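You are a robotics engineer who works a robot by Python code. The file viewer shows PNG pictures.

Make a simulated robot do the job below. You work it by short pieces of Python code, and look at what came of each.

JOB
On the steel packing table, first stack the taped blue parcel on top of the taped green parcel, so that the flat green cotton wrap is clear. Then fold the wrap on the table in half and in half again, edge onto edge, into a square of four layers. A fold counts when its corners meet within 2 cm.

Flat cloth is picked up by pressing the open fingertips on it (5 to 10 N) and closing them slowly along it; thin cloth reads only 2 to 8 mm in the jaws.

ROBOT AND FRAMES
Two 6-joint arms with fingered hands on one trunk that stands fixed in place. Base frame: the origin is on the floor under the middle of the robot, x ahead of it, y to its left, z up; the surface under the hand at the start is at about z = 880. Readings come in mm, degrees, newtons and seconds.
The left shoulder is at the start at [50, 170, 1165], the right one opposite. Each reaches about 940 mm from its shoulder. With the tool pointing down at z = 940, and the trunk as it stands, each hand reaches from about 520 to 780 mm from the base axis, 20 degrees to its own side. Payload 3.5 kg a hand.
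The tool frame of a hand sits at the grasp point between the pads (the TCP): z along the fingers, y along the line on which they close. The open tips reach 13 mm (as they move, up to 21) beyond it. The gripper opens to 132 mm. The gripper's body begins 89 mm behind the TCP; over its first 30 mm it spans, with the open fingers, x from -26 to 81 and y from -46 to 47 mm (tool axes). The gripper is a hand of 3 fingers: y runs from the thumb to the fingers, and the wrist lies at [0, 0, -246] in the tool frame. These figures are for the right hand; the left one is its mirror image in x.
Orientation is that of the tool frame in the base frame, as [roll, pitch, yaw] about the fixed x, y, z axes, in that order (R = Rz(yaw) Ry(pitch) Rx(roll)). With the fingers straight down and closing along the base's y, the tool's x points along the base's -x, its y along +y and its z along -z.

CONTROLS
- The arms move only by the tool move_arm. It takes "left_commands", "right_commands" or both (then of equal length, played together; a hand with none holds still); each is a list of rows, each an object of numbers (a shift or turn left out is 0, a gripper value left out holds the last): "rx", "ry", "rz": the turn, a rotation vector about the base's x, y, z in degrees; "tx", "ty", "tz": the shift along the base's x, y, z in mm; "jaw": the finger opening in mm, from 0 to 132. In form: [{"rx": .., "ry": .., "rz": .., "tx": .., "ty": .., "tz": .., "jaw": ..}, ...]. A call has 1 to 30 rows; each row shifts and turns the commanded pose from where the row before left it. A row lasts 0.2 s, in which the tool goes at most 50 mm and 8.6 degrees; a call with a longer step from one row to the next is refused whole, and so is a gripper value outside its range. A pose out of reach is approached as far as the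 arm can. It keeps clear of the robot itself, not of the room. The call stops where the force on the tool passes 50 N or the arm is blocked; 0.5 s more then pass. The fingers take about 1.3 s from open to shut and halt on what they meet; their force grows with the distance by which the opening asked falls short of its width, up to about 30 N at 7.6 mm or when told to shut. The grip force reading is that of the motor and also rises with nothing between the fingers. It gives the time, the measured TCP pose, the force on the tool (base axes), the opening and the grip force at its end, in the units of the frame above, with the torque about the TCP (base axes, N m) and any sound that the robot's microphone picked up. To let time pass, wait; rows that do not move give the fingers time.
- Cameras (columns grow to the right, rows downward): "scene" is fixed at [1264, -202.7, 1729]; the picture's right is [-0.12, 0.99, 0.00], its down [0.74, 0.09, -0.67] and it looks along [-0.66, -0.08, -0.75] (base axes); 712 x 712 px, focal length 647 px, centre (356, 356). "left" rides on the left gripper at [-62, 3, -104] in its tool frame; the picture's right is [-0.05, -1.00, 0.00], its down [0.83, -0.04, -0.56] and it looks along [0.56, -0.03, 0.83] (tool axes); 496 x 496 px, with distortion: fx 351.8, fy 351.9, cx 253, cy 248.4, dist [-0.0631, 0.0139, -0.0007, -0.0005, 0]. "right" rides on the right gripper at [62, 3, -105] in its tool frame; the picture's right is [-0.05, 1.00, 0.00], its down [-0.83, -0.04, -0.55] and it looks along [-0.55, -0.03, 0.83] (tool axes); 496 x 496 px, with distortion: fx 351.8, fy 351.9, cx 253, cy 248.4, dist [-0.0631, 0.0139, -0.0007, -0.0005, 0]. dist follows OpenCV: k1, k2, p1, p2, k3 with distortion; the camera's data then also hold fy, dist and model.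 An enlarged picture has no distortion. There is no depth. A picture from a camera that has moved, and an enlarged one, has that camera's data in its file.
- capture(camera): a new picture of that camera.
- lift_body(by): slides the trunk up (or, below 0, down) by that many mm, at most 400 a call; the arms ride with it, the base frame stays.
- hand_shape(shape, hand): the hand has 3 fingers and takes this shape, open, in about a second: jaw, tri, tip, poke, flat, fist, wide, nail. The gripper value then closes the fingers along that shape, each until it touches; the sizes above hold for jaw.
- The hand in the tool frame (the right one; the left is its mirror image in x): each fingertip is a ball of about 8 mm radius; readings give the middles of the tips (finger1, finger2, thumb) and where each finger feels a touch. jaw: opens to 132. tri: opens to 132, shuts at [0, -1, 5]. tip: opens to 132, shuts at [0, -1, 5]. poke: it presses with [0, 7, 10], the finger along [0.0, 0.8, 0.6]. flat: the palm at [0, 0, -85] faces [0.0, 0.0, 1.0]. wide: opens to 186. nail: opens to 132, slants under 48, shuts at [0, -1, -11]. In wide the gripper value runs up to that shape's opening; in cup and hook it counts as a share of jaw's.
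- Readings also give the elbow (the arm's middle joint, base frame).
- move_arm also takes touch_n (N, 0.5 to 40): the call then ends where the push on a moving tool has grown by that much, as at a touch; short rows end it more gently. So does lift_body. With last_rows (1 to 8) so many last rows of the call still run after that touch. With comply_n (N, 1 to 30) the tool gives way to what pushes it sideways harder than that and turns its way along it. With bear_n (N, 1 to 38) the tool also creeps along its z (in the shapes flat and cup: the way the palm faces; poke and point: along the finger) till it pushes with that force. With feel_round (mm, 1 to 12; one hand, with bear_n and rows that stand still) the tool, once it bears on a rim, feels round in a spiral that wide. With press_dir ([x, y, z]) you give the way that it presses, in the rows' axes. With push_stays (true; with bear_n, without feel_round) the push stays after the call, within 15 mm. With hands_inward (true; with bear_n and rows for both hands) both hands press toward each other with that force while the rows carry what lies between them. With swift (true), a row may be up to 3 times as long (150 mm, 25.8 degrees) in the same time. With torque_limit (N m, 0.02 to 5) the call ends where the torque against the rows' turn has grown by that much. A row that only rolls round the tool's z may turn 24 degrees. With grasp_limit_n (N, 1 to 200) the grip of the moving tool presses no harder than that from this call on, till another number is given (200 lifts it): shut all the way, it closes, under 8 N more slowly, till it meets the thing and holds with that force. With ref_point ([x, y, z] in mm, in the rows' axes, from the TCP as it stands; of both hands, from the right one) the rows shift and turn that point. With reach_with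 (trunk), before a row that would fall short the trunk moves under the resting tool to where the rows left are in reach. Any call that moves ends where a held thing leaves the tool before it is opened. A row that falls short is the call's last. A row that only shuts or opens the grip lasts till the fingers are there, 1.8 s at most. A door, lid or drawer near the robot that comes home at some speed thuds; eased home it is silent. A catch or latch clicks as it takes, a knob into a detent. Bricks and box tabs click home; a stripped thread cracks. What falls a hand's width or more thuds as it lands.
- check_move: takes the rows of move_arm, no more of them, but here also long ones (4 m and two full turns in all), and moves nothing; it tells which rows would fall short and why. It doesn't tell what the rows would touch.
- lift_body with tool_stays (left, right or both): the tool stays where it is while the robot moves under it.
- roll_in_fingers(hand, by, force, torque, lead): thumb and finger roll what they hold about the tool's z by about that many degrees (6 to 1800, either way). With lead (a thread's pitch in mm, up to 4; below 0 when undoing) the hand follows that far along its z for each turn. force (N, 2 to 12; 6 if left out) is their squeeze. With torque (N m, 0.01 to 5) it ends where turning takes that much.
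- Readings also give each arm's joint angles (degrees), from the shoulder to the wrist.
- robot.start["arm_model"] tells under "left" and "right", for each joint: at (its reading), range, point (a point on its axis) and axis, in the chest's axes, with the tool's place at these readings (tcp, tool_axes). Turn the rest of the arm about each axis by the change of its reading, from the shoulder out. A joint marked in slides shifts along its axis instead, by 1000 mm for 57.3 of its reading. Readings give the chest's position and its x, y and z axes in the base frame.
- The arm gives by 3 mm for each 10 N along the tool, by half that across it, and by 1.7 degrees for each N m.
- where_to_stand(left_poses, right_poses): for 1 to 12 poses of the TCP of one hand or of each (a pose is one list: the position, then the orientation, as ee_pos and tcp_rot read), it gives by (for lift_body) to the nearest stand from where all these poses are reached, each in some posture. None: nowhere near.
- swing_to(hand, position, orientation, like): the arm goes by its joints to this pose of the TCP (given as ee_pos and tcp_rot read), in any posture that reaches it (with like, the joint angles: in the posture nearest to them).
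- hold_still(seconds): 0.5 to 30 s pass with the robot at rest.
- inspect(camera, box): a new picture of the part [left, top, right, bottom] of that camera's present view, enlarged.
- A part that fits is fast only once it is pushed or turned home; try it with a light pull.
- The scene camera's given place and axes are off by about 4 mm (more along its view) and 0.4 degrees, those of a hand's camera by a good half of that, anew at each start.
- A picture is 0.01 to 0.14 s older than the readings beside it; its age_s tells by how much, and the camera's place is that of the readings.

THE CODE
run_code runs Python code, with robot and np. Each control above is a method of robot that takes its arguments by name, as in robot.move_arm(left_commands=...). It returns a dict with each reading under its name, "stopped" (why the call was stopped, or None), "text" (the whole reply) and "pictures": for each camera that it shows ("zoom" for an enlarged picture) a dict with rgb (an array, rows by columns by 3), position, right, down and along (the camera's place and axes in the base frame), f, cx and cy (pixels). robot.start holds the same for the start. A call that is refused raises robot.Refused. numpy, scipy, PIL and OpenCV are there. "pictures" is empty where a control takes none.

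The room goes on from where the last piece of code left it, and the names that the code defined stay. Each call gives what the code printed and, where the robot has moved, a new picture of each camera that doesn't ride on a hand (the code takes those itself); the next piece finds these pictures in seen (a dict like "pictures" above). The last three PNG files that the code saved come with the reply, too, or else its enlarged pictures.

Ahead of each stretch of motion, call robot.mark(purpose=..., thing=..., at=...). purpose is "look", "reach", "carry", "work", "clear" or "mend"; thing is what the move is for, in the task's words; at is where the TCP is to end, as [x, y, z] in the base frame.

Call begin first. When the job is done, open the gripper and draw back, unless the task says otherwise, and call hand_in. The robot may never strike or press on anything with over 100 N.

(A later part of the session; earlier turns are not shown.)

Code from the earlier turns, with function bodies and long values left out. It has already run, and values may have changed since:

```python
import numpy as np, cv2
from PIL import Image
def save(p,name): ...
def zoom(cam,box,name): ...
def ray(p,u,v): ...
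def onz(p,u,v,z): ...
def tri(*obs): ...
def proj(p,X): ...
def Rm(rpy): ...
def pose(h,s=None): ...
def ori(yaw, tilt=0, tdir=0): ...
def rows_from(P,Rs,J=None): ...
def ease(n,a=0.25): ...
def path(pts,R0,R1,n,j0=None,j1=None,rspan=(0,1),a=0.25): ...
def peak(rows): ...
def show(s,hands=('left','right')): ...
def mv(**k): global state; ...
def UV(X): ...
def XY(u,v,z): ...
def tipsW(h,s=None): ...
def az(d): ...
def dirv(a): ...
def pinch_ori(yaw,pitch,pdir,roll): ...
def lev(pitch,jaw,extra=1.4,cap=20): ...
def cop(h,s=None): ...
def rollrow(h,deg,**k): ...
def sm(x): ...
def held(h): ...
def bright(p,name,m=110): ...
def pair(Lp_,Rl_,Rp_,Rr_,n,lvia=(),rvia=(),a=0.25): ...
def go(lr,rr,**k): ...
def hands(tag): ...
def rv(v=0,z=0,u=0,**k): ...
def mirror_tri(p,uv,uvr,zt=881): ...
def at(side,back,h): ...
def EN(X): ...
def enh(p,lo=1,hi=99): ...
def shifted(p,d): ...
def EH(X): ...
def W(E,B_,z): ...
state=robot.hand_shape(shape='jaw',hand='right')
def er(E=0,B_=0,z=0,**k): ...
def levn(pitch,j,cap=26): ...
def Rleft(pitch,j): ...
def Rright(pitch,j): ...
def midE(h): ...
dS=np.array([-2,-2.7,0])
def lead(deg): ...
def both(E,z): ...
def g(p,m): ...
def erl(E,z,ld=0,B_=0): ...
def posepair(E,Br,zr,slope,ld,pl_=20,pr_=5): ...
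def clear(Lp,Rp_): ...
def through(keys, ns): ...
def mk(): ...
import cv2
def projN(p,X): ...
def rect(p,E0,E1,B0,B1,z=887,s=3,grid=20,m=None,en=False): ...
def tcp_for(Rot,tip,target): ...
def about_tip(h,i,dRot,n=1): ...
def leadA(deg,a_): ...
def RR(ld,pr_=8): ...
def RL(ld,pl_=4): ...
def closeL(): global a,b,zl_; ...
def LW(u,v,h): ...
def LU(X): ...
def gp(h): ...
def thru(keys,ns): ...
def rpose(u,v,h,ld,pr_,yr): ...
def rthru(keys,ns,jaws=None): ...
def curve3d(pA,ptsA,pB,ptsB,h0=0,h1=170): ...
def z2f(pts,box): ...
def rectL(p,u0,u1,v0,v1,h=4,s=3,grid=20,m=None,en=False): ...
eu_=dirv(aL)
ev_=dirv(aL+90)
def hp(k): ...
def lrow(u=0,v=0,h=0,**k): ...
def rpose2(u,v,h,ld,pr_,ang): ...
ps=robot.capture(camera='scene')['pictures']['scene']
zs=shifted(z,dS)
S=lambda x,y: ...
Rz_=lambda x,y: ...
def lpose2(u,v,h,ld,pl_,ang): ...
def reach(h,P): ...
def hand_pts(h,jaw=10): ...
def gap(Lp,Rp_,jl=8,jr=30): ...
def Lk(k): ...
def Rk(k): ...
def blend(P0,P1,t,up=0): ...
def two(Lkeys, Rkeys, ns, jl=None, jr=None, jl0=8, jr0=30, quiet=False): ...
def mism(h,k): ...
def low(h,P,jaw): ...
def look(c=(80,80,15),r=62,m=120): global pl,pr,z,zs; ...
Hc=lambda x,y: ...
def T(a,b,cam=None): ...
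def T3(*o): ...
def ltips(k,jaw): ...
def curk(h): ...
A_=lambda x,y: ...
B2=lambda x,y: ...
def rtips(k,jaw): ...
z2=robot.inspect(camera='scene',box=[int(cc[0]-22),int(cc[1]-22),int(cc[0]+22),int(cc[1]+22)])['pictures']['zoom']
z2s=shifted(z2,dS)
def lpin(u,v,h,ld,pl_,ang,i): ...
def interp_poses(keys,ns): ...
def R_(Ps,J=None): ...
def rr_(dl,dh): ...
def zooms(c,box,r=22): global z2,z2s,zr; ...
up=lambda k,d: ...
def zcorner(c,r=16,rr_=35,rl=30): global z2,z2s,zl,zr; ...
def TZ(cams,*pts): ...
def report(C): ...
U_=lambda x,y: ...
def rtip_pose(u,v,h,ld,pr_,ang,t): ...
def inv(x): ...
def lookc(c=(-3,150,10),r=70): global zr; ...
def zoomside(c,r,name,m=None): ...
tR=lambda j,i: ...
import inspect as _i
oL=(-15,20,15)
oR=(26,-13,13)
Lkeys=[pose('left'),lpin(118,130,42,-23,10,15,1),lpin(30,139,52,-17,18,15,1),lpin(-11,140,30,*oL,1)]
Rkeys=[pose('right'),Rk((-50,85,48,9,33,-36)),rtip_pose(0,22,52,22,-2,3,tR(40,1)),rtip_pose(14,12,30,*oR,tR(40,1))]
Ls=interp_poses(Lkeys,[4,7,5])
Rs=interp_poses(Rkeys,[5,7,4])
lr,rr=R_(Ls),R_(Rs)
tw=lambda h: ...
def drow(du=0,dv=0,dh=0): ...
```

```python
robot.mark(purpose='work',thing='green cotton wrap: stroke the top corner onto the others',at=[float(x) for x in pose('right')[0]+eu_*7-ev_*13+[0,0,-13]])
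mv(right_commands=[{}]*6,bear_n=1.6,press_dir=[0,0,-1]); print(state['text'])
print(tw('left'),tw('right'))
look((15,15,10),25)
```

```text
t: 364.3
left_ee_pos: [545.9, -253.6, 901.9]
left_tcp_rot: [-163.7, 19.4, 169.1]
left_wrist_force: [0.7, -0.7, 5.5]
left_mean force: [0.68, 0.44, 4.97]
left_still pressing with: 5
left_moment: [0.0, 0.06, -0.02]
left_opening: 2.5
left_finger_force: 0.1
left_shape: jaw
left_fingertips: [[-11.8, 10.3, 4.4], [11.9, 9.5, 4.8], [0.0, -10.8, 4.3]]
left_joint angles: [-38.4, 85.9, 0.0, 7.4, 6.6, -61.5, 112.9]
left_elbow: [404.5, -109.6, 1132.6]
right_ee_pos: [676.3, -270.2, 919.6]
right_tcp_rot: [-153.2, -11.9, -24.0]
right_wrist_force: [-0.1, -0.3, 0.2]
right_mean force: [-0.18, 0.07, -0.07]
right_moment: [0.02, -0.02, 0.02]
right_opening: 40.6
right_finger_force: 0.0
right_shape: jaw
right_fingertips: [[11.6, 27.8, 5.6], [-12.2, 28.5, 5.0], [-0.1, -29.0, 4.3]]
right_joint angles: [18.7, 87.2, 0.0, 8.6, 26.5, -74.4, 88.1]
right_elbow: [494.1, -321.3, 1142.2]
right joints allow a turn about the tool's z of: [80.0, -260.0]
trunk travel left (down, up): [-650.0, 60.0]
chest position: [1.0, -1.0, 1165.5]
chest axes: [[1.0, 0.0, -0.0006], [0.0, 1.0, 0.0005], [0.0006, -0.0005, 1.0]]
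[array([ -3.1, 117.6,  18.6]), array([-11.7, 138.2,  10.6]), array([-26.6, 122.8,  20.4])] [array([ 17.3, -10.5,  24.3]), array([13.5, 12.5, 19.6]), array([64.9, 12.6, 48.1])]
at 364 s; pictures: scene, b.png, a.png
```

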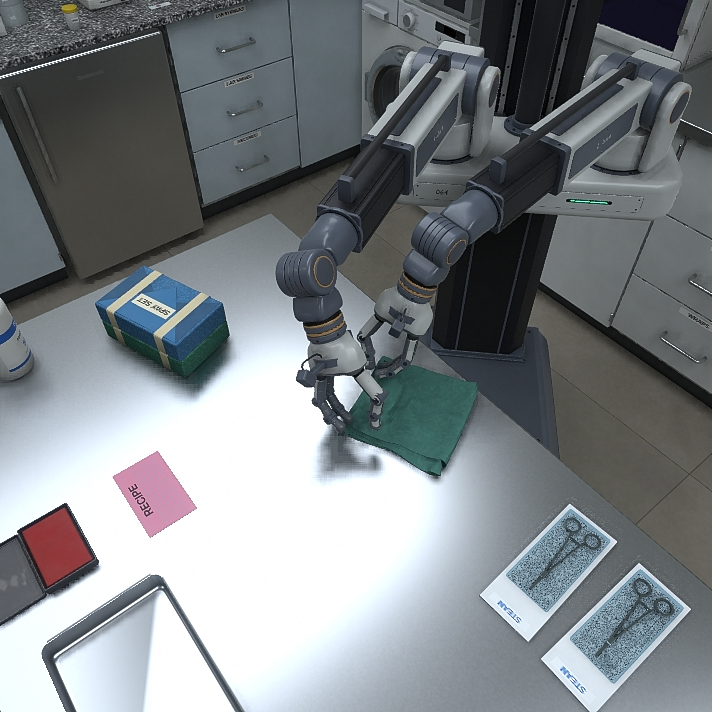

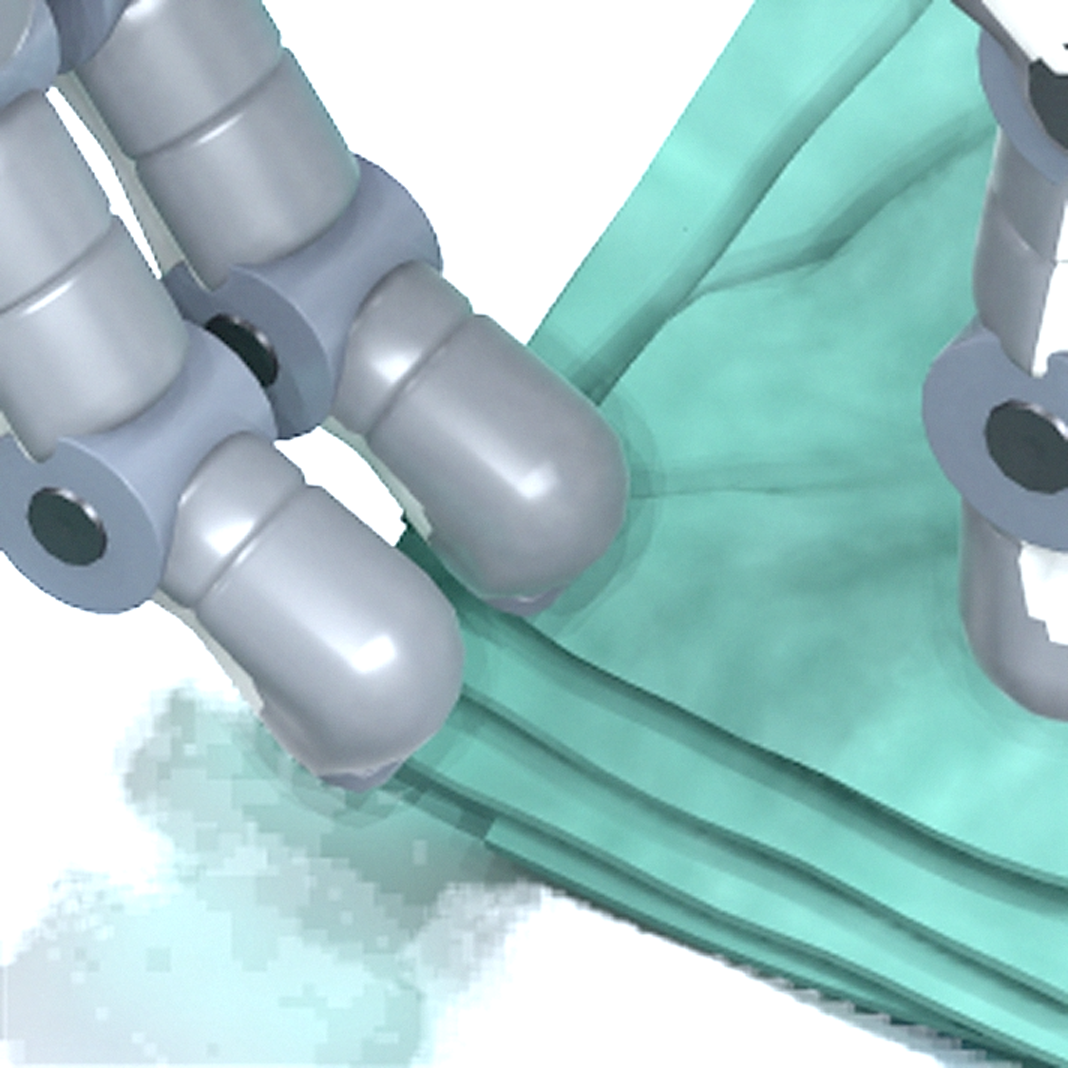

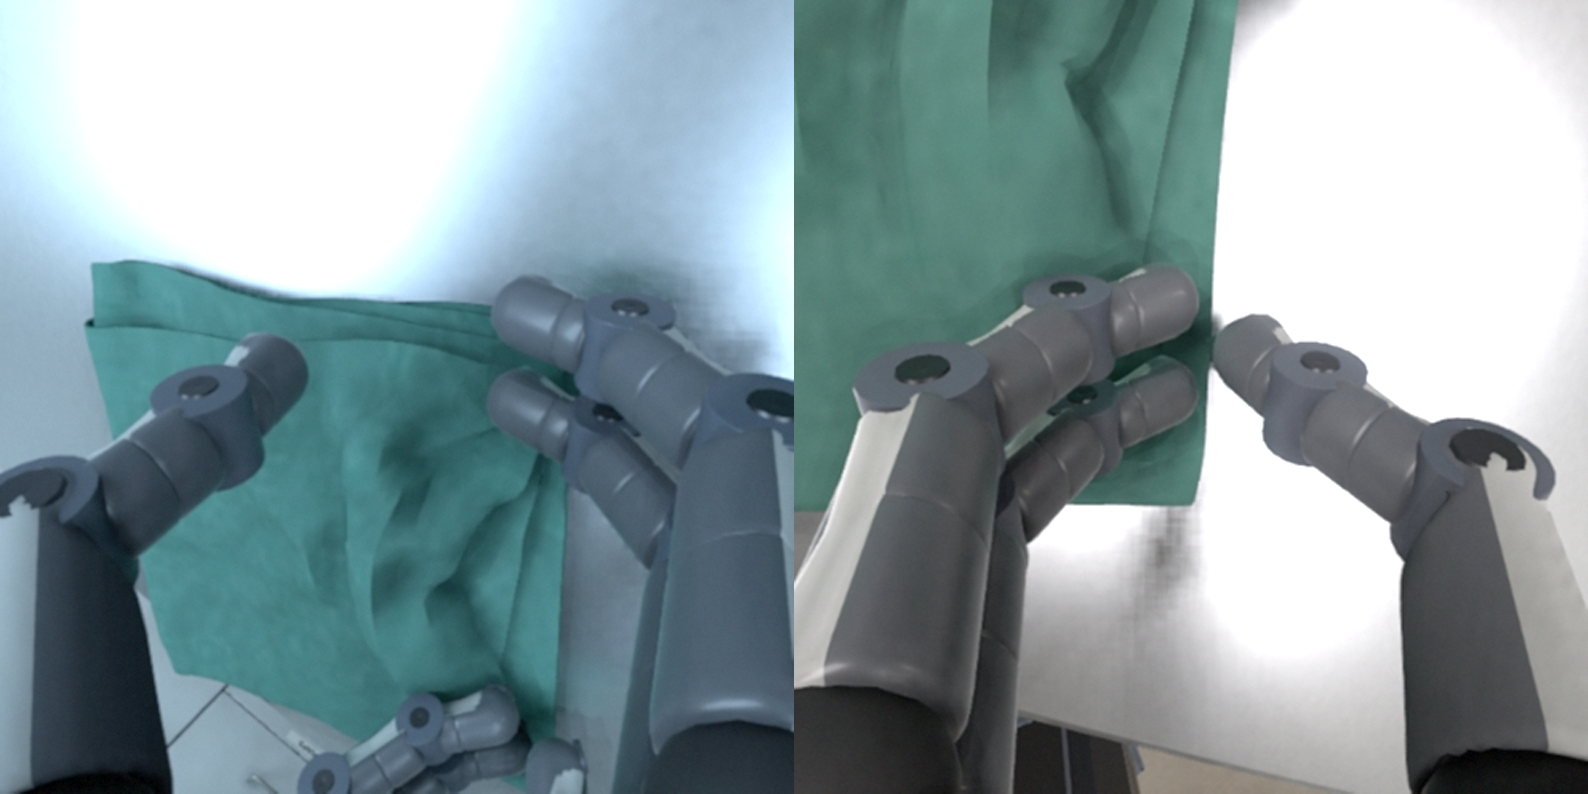

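```python
mv(right_commands=[drow(0,0.3,-2.5),drow(0,0.3,-2.0),{},{},{},{}],bear_n=1.6,press_dir=[0,0,-1]); print(state['right_wrist_force'],state['right_mean force'],state['left_mean force'],state['right_opening'],state['left_opening'])
print(tw('left'),tw('right'))
look((15,15,10),25)
```

```text
[-0.4, 0.2, -0.2] [-0.22, 0.01, 0.03] [-0.31, -0.43, 5.43] 40.6 3.1
[array([ -3.1, 117.3,  18.9]), array([-11.3, 138.2,  10.7]), array([-26.7, 122.5,  20.7])] [array([16.8, -9.5, 16.8]), array([13. , 13.6, 12.1]), array([64.4, 13.7, 40.6])]
at 366 s; pictures: scene, b.png, a.png
```

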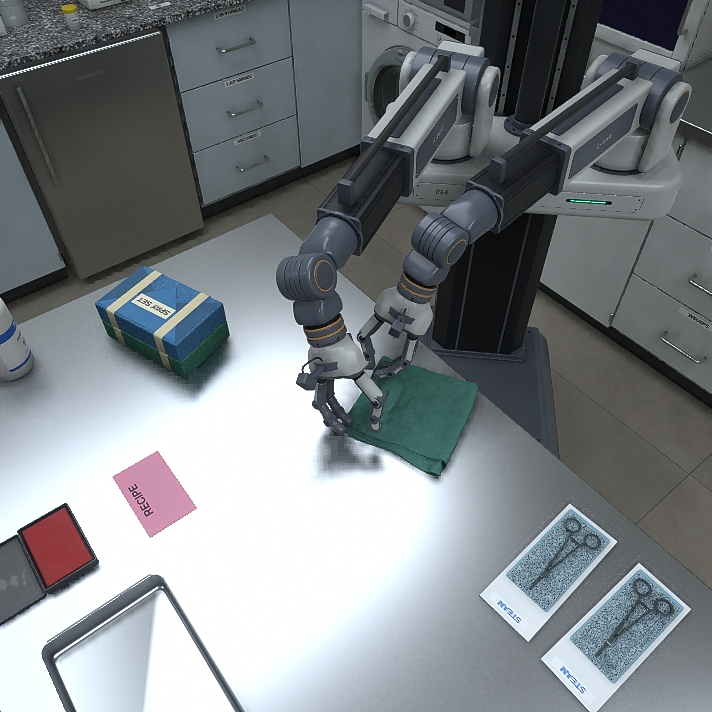

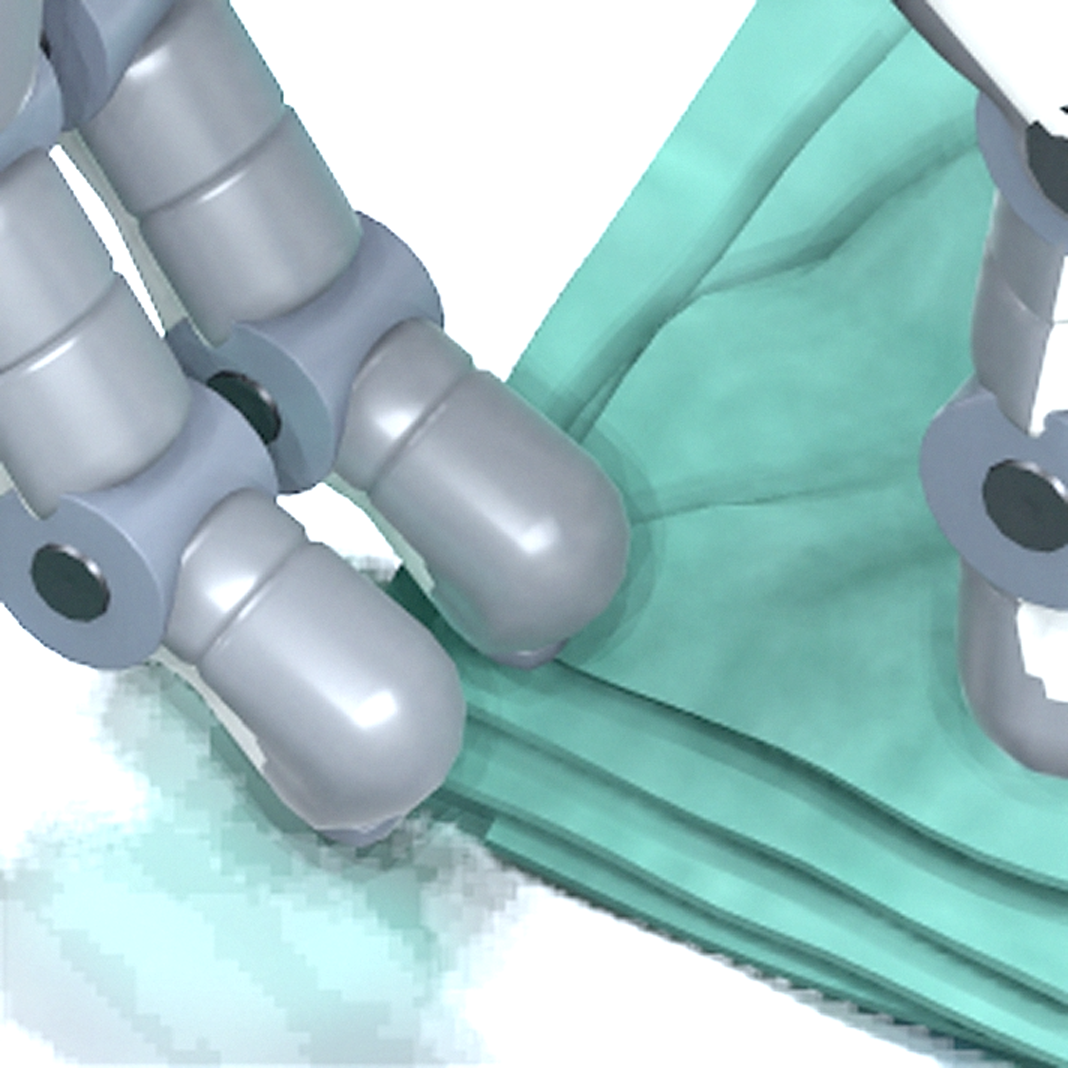

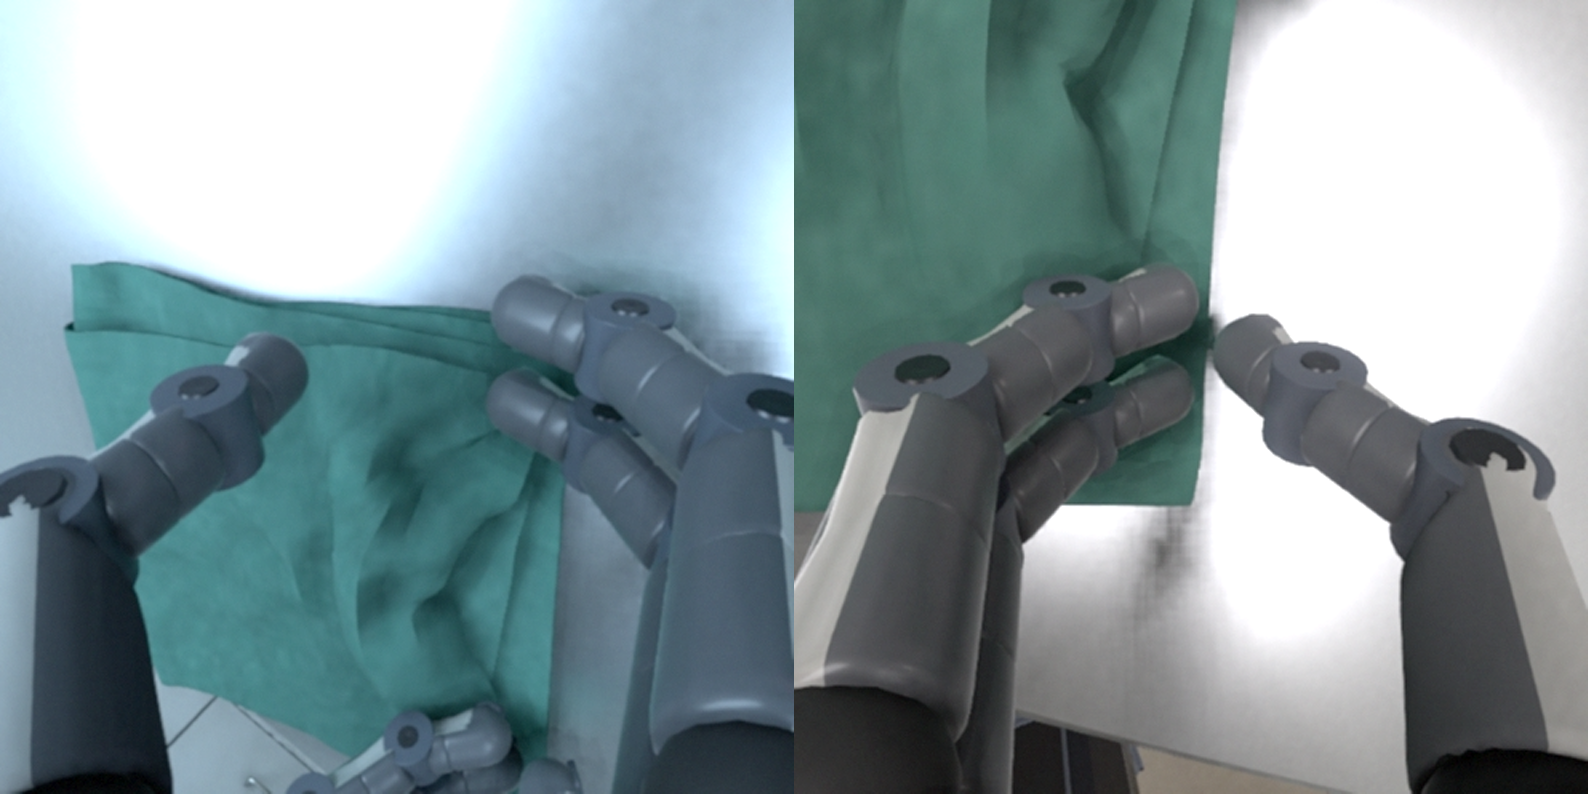

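```python
mv(right_commands=[{},{},{},{},drow(1.0,-2.0),drow(1.7,-3.3),drow(1.7,-3.3),drow(1.7,-3.3),drow(0.8,-1.6),{}],bear_n=1.6,press_dir=[0,0,-1]); print(state['stopped'],state['right_wrist_force'],state.get('right_mean force'),state['left_wrist_force'],state['right_opening'],state['left_opening'])
print(tw('left'),tw('right'))
look((15,15,10),25)
cc=proj(shifted(ps,dS),LW(70,90,10)); r=75
zf2=robot.inspect(camera='scene',box=[int(cc[0]-r),int(cc[1]-r),int(cc[0]+r),int(cc[1]+r)])['pictures']['zoom']; zf2s=shifted(zf2,dS)
Image.fromarray(rectL(zf2s,-50,210,-30,230,h=10,s=4,m=120)).save('c.png')
```

```text
None [0.1, 0.5, 0.3] None [-0.1, 0.1, 5.9] 40.7 3.5
[array([ -4.2, 118.2,  20.6]), array([-11.6, 139.4,  11.7]), array([-27.8, 123.4,  22.4])] [array([ 23.3, -23. ,  16. ]), array([19.4,  0. , 11.4]), array([70.9,  0.1, 39.8])]
at 368 s; pictures: scene, b.png, a.png, c.png
```

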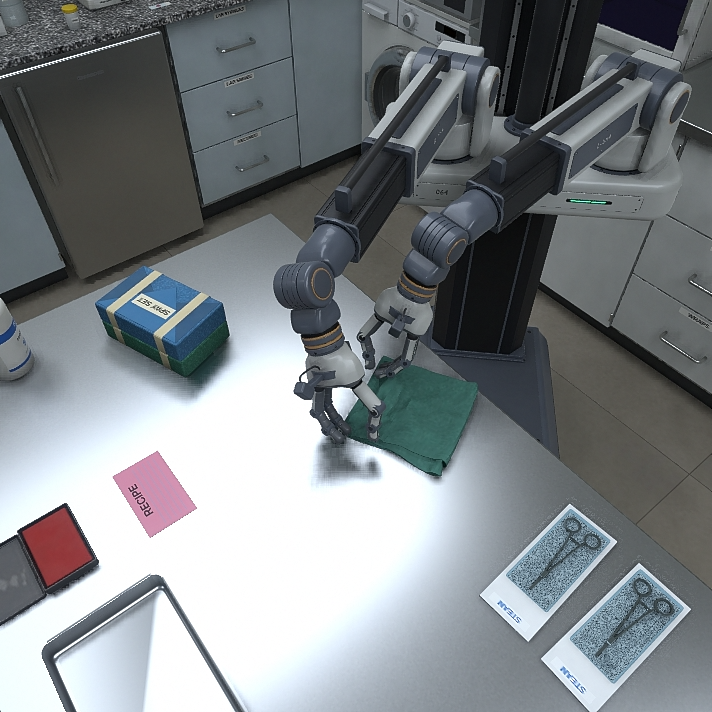

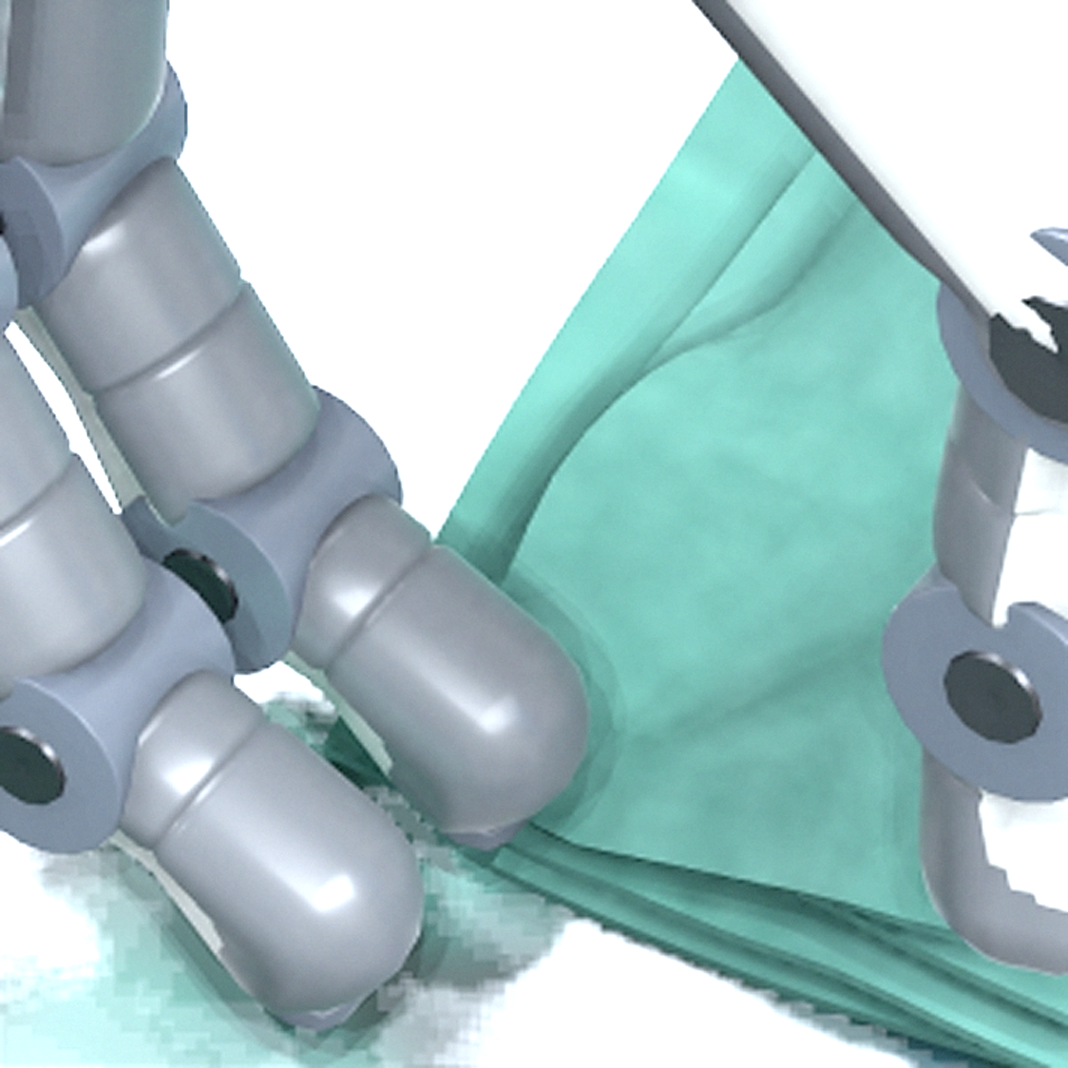

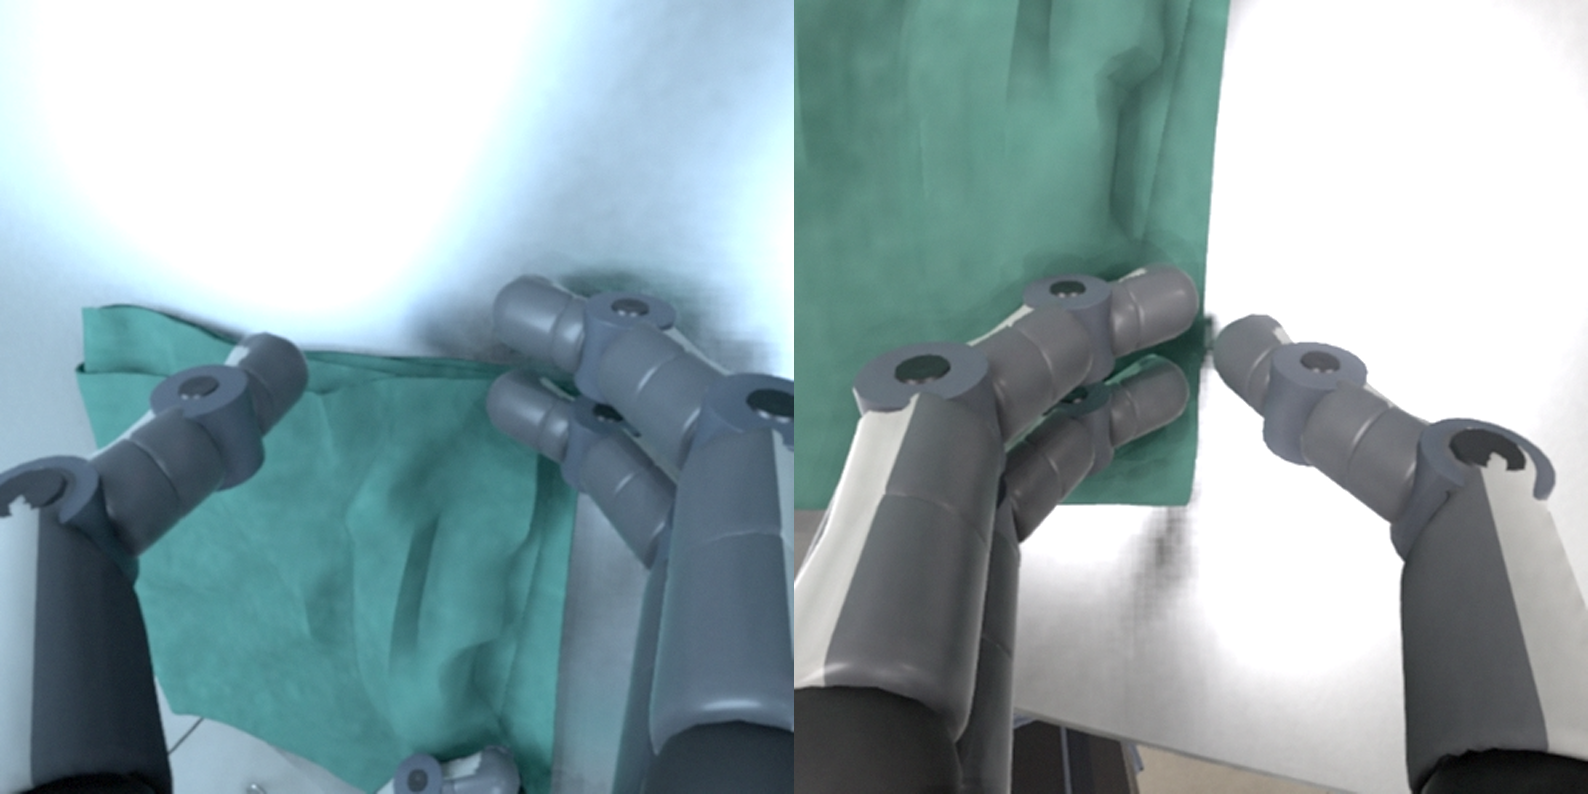

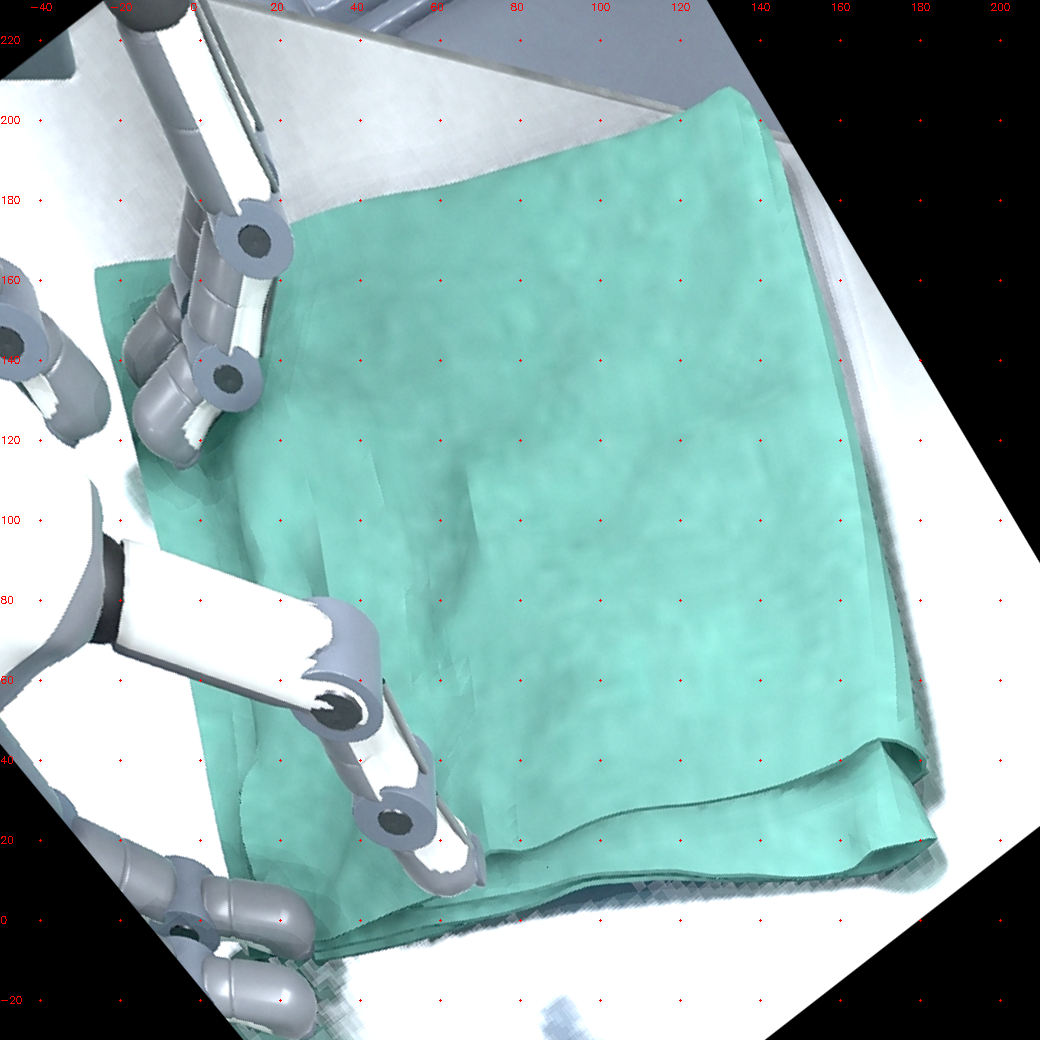

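```python
robot.mark(purpose='reach',thing='green cotton wrap: hold the four corners down',at=[float(x) for x in pose('right')[0]+eu_*1+ev_*26])
mv(right_commands=[drow(0,0,7),drow(0,1,8),drow(0.3,7,5),drow(0.4,10,1),drow(0.3,8,-2)])
print(tw('left'),tw('right'),state['left_wrist_force'])
look((15,15,10),25)
im,cams=zcorner((17,-2,8),r=12,rr_=45,rl=30); Image.fromarray(im[:,:1200]).save('c.png')
```

```text
[array([ -4.1, 118.3,  20.7]), array([-11.5, 139.6,  11.8]), array([-27.7, 123.6,  22.5])] [array([26.2,  1.7, 35. ]), array([22.3, 24.7, 30.3]), array([73.7, 24.9, 58.8])] [-0.4, -1.1, 4.1]
at 370 s; pictures: scene, b.png, a.png, c.png
```

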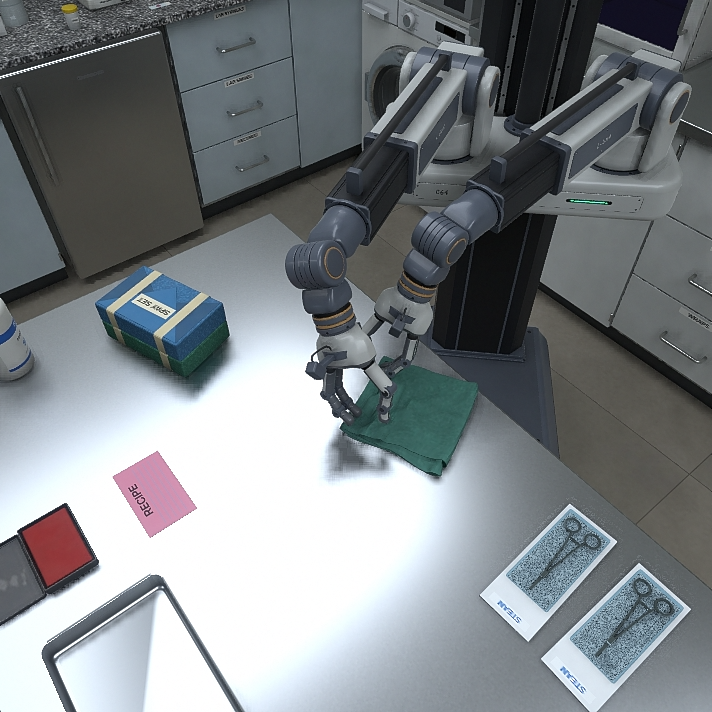

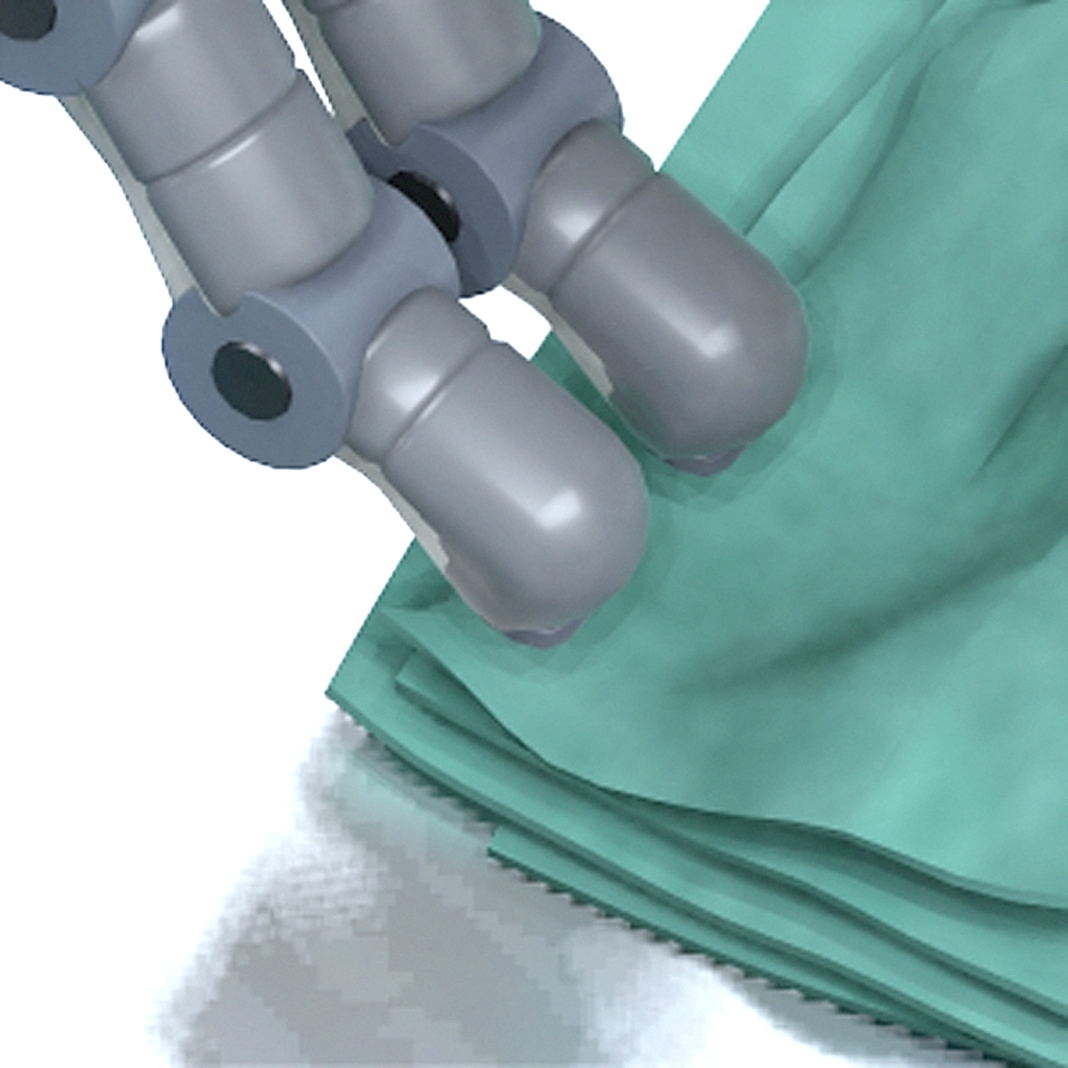

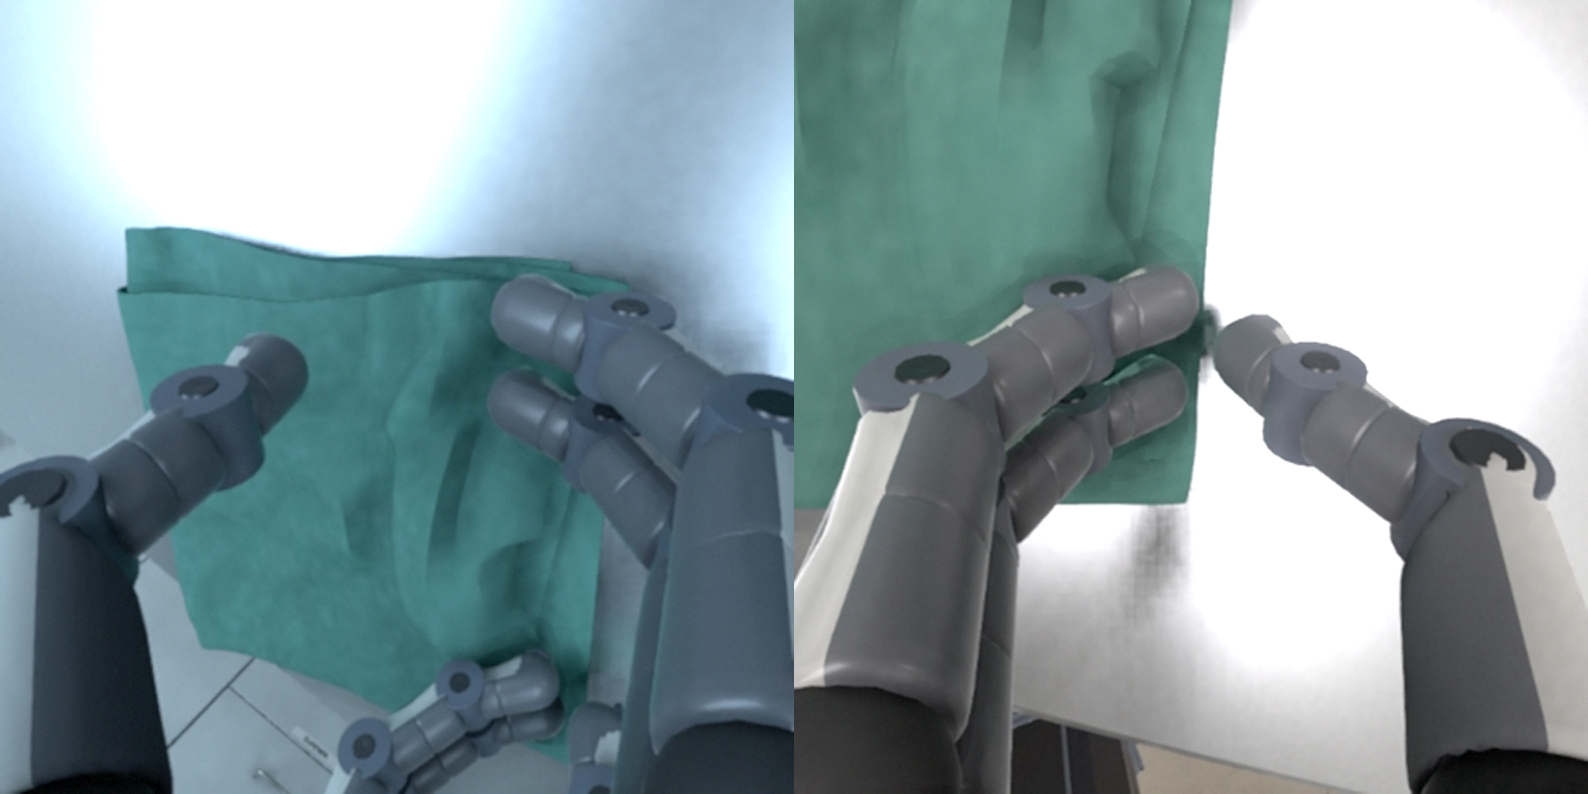

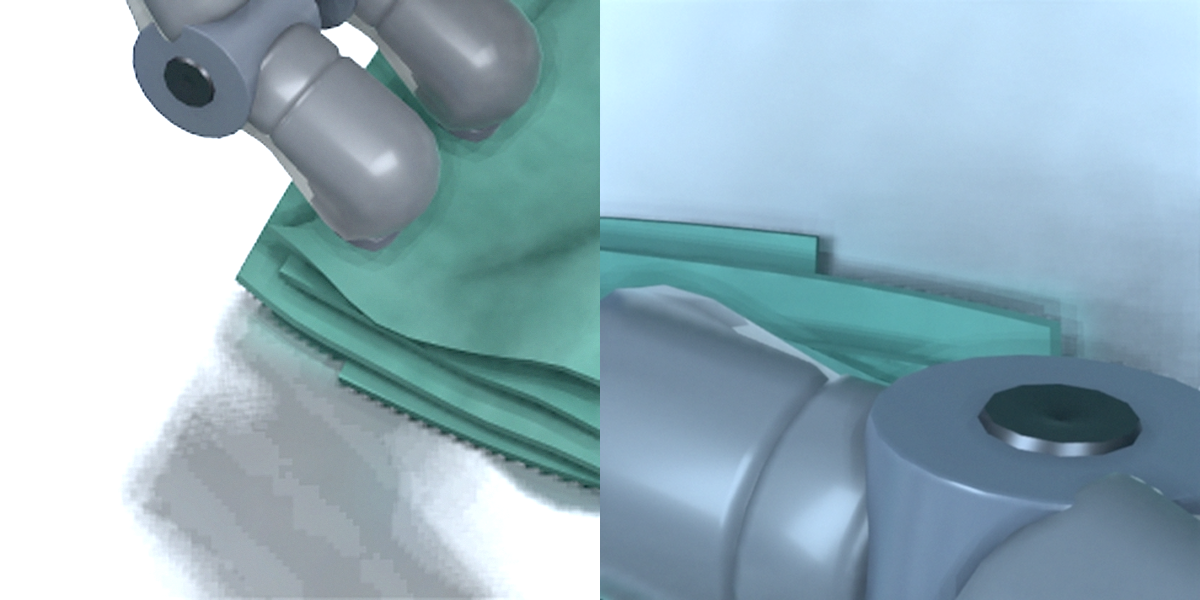

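```python
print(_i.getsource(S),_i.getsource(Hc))
print('N',TZ(cams,(338,379),(817,237),None),'R',TZ(cams,(237,277),(1057,324),None))
for nm,px,hs in (('N',(489,851),(2,)),('R',(327,692),(6,8)),('F',(396,682),(8,10)),('L',(381,608),(11,13,15))):
    for h in hs: print(nm,h,LU(onz(zs,*S(*px),880.5+h)).round(1))
Image.fromarray(rectL(z2s,-10,50,-25,35,h=12,s=14,grid=10,m=110)).save('a.png')
Image.fromarray(cv2.resize(g(z2,100),(1000,1000),interpolation=cv2.INTER_CUBIC)).save('b.png')
```

```text
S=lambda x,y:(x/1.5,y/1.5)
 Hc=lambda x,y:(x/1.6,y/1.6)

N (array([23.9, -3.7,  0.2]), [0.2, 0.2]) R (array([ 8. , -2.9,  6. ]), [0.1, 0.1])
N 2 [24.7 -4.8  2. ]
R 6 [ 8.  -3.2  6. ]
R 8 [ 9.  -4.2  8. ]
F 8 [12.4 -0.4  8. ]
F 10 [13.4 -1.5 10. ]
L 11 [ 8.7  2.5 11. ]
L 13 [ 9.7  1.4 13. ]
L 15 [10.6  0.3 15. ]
at 370 s; pictures: a.png, b.png
```

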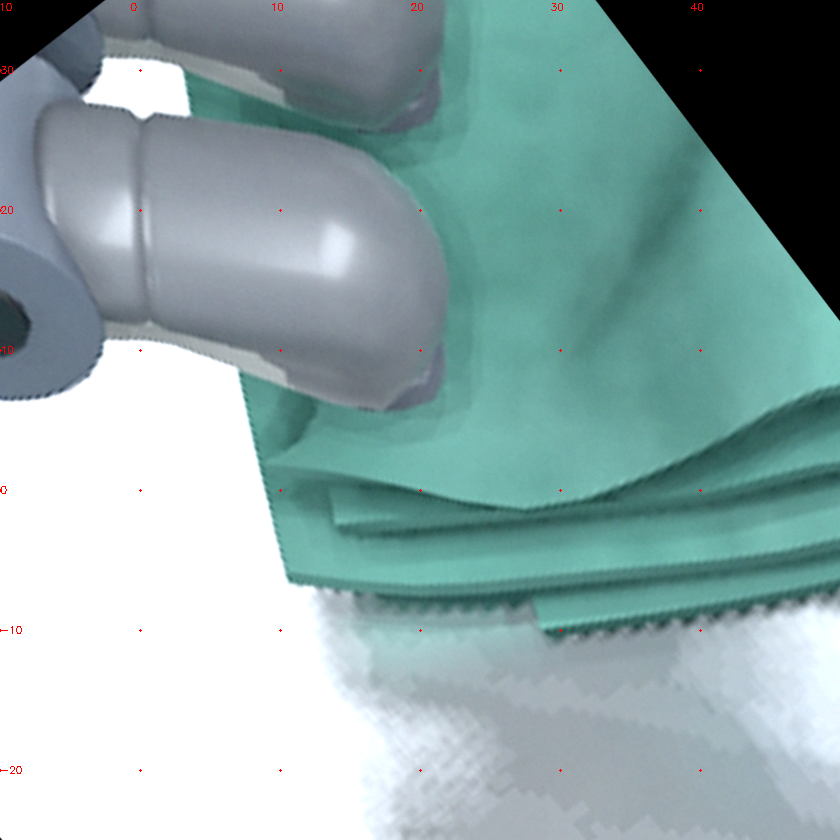

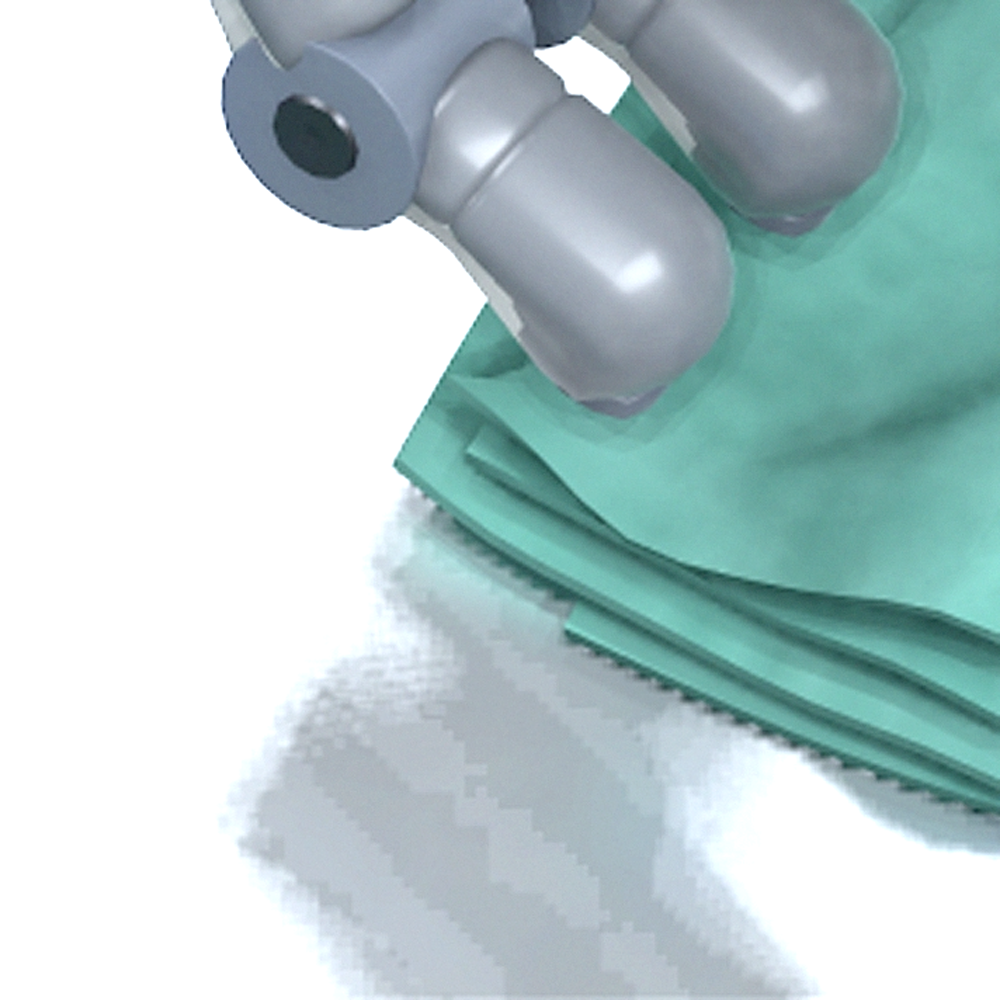

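```python
robot.mark(purpose='work',thing='green cotton wrap: hold the four corners down',at=[float(x) for x in pose('right')[0]-eu_*5-ev_*13+[0,0,-19]])
mv(right_commands=[drow(-2,-5,-2),drow(-2.5,-6,-4),drow(-0.7,-1.8,-4),drow(0,0,-4)])
print(tw('right'))
mv(right_commands=[{}]*6,bear_n=5,push_stays=True,press_dir=[0,0,-1]); print(state['right_wrist_force'],state['left_wrist_force'],state['right_opening'],state['left_opening'])
print(tw('left'),tw('right'))
look((10,80,10),55)
```

```text
[array([ 20.7, -11.2,  20.1]), array([16.8, 11.8, 15.4]), array([68.2, 11.9, 43.9])]
[-1.4, -1.8, 3.5] [-0.1, 0.0, 5.6] 40.4 2.9
[array([ -3.5, 119.3,  18.6]), array([-11.8, 140.3,  11.1]), array([-27.1, 124.5,  20.4])] [array([ 18.6, -10.1,  14.3]), array([17.4, 13.7, 11.1]), array([66.1, 13.2, 38. ])]
at 373 s; pictures: scene, b.png, a.png
```

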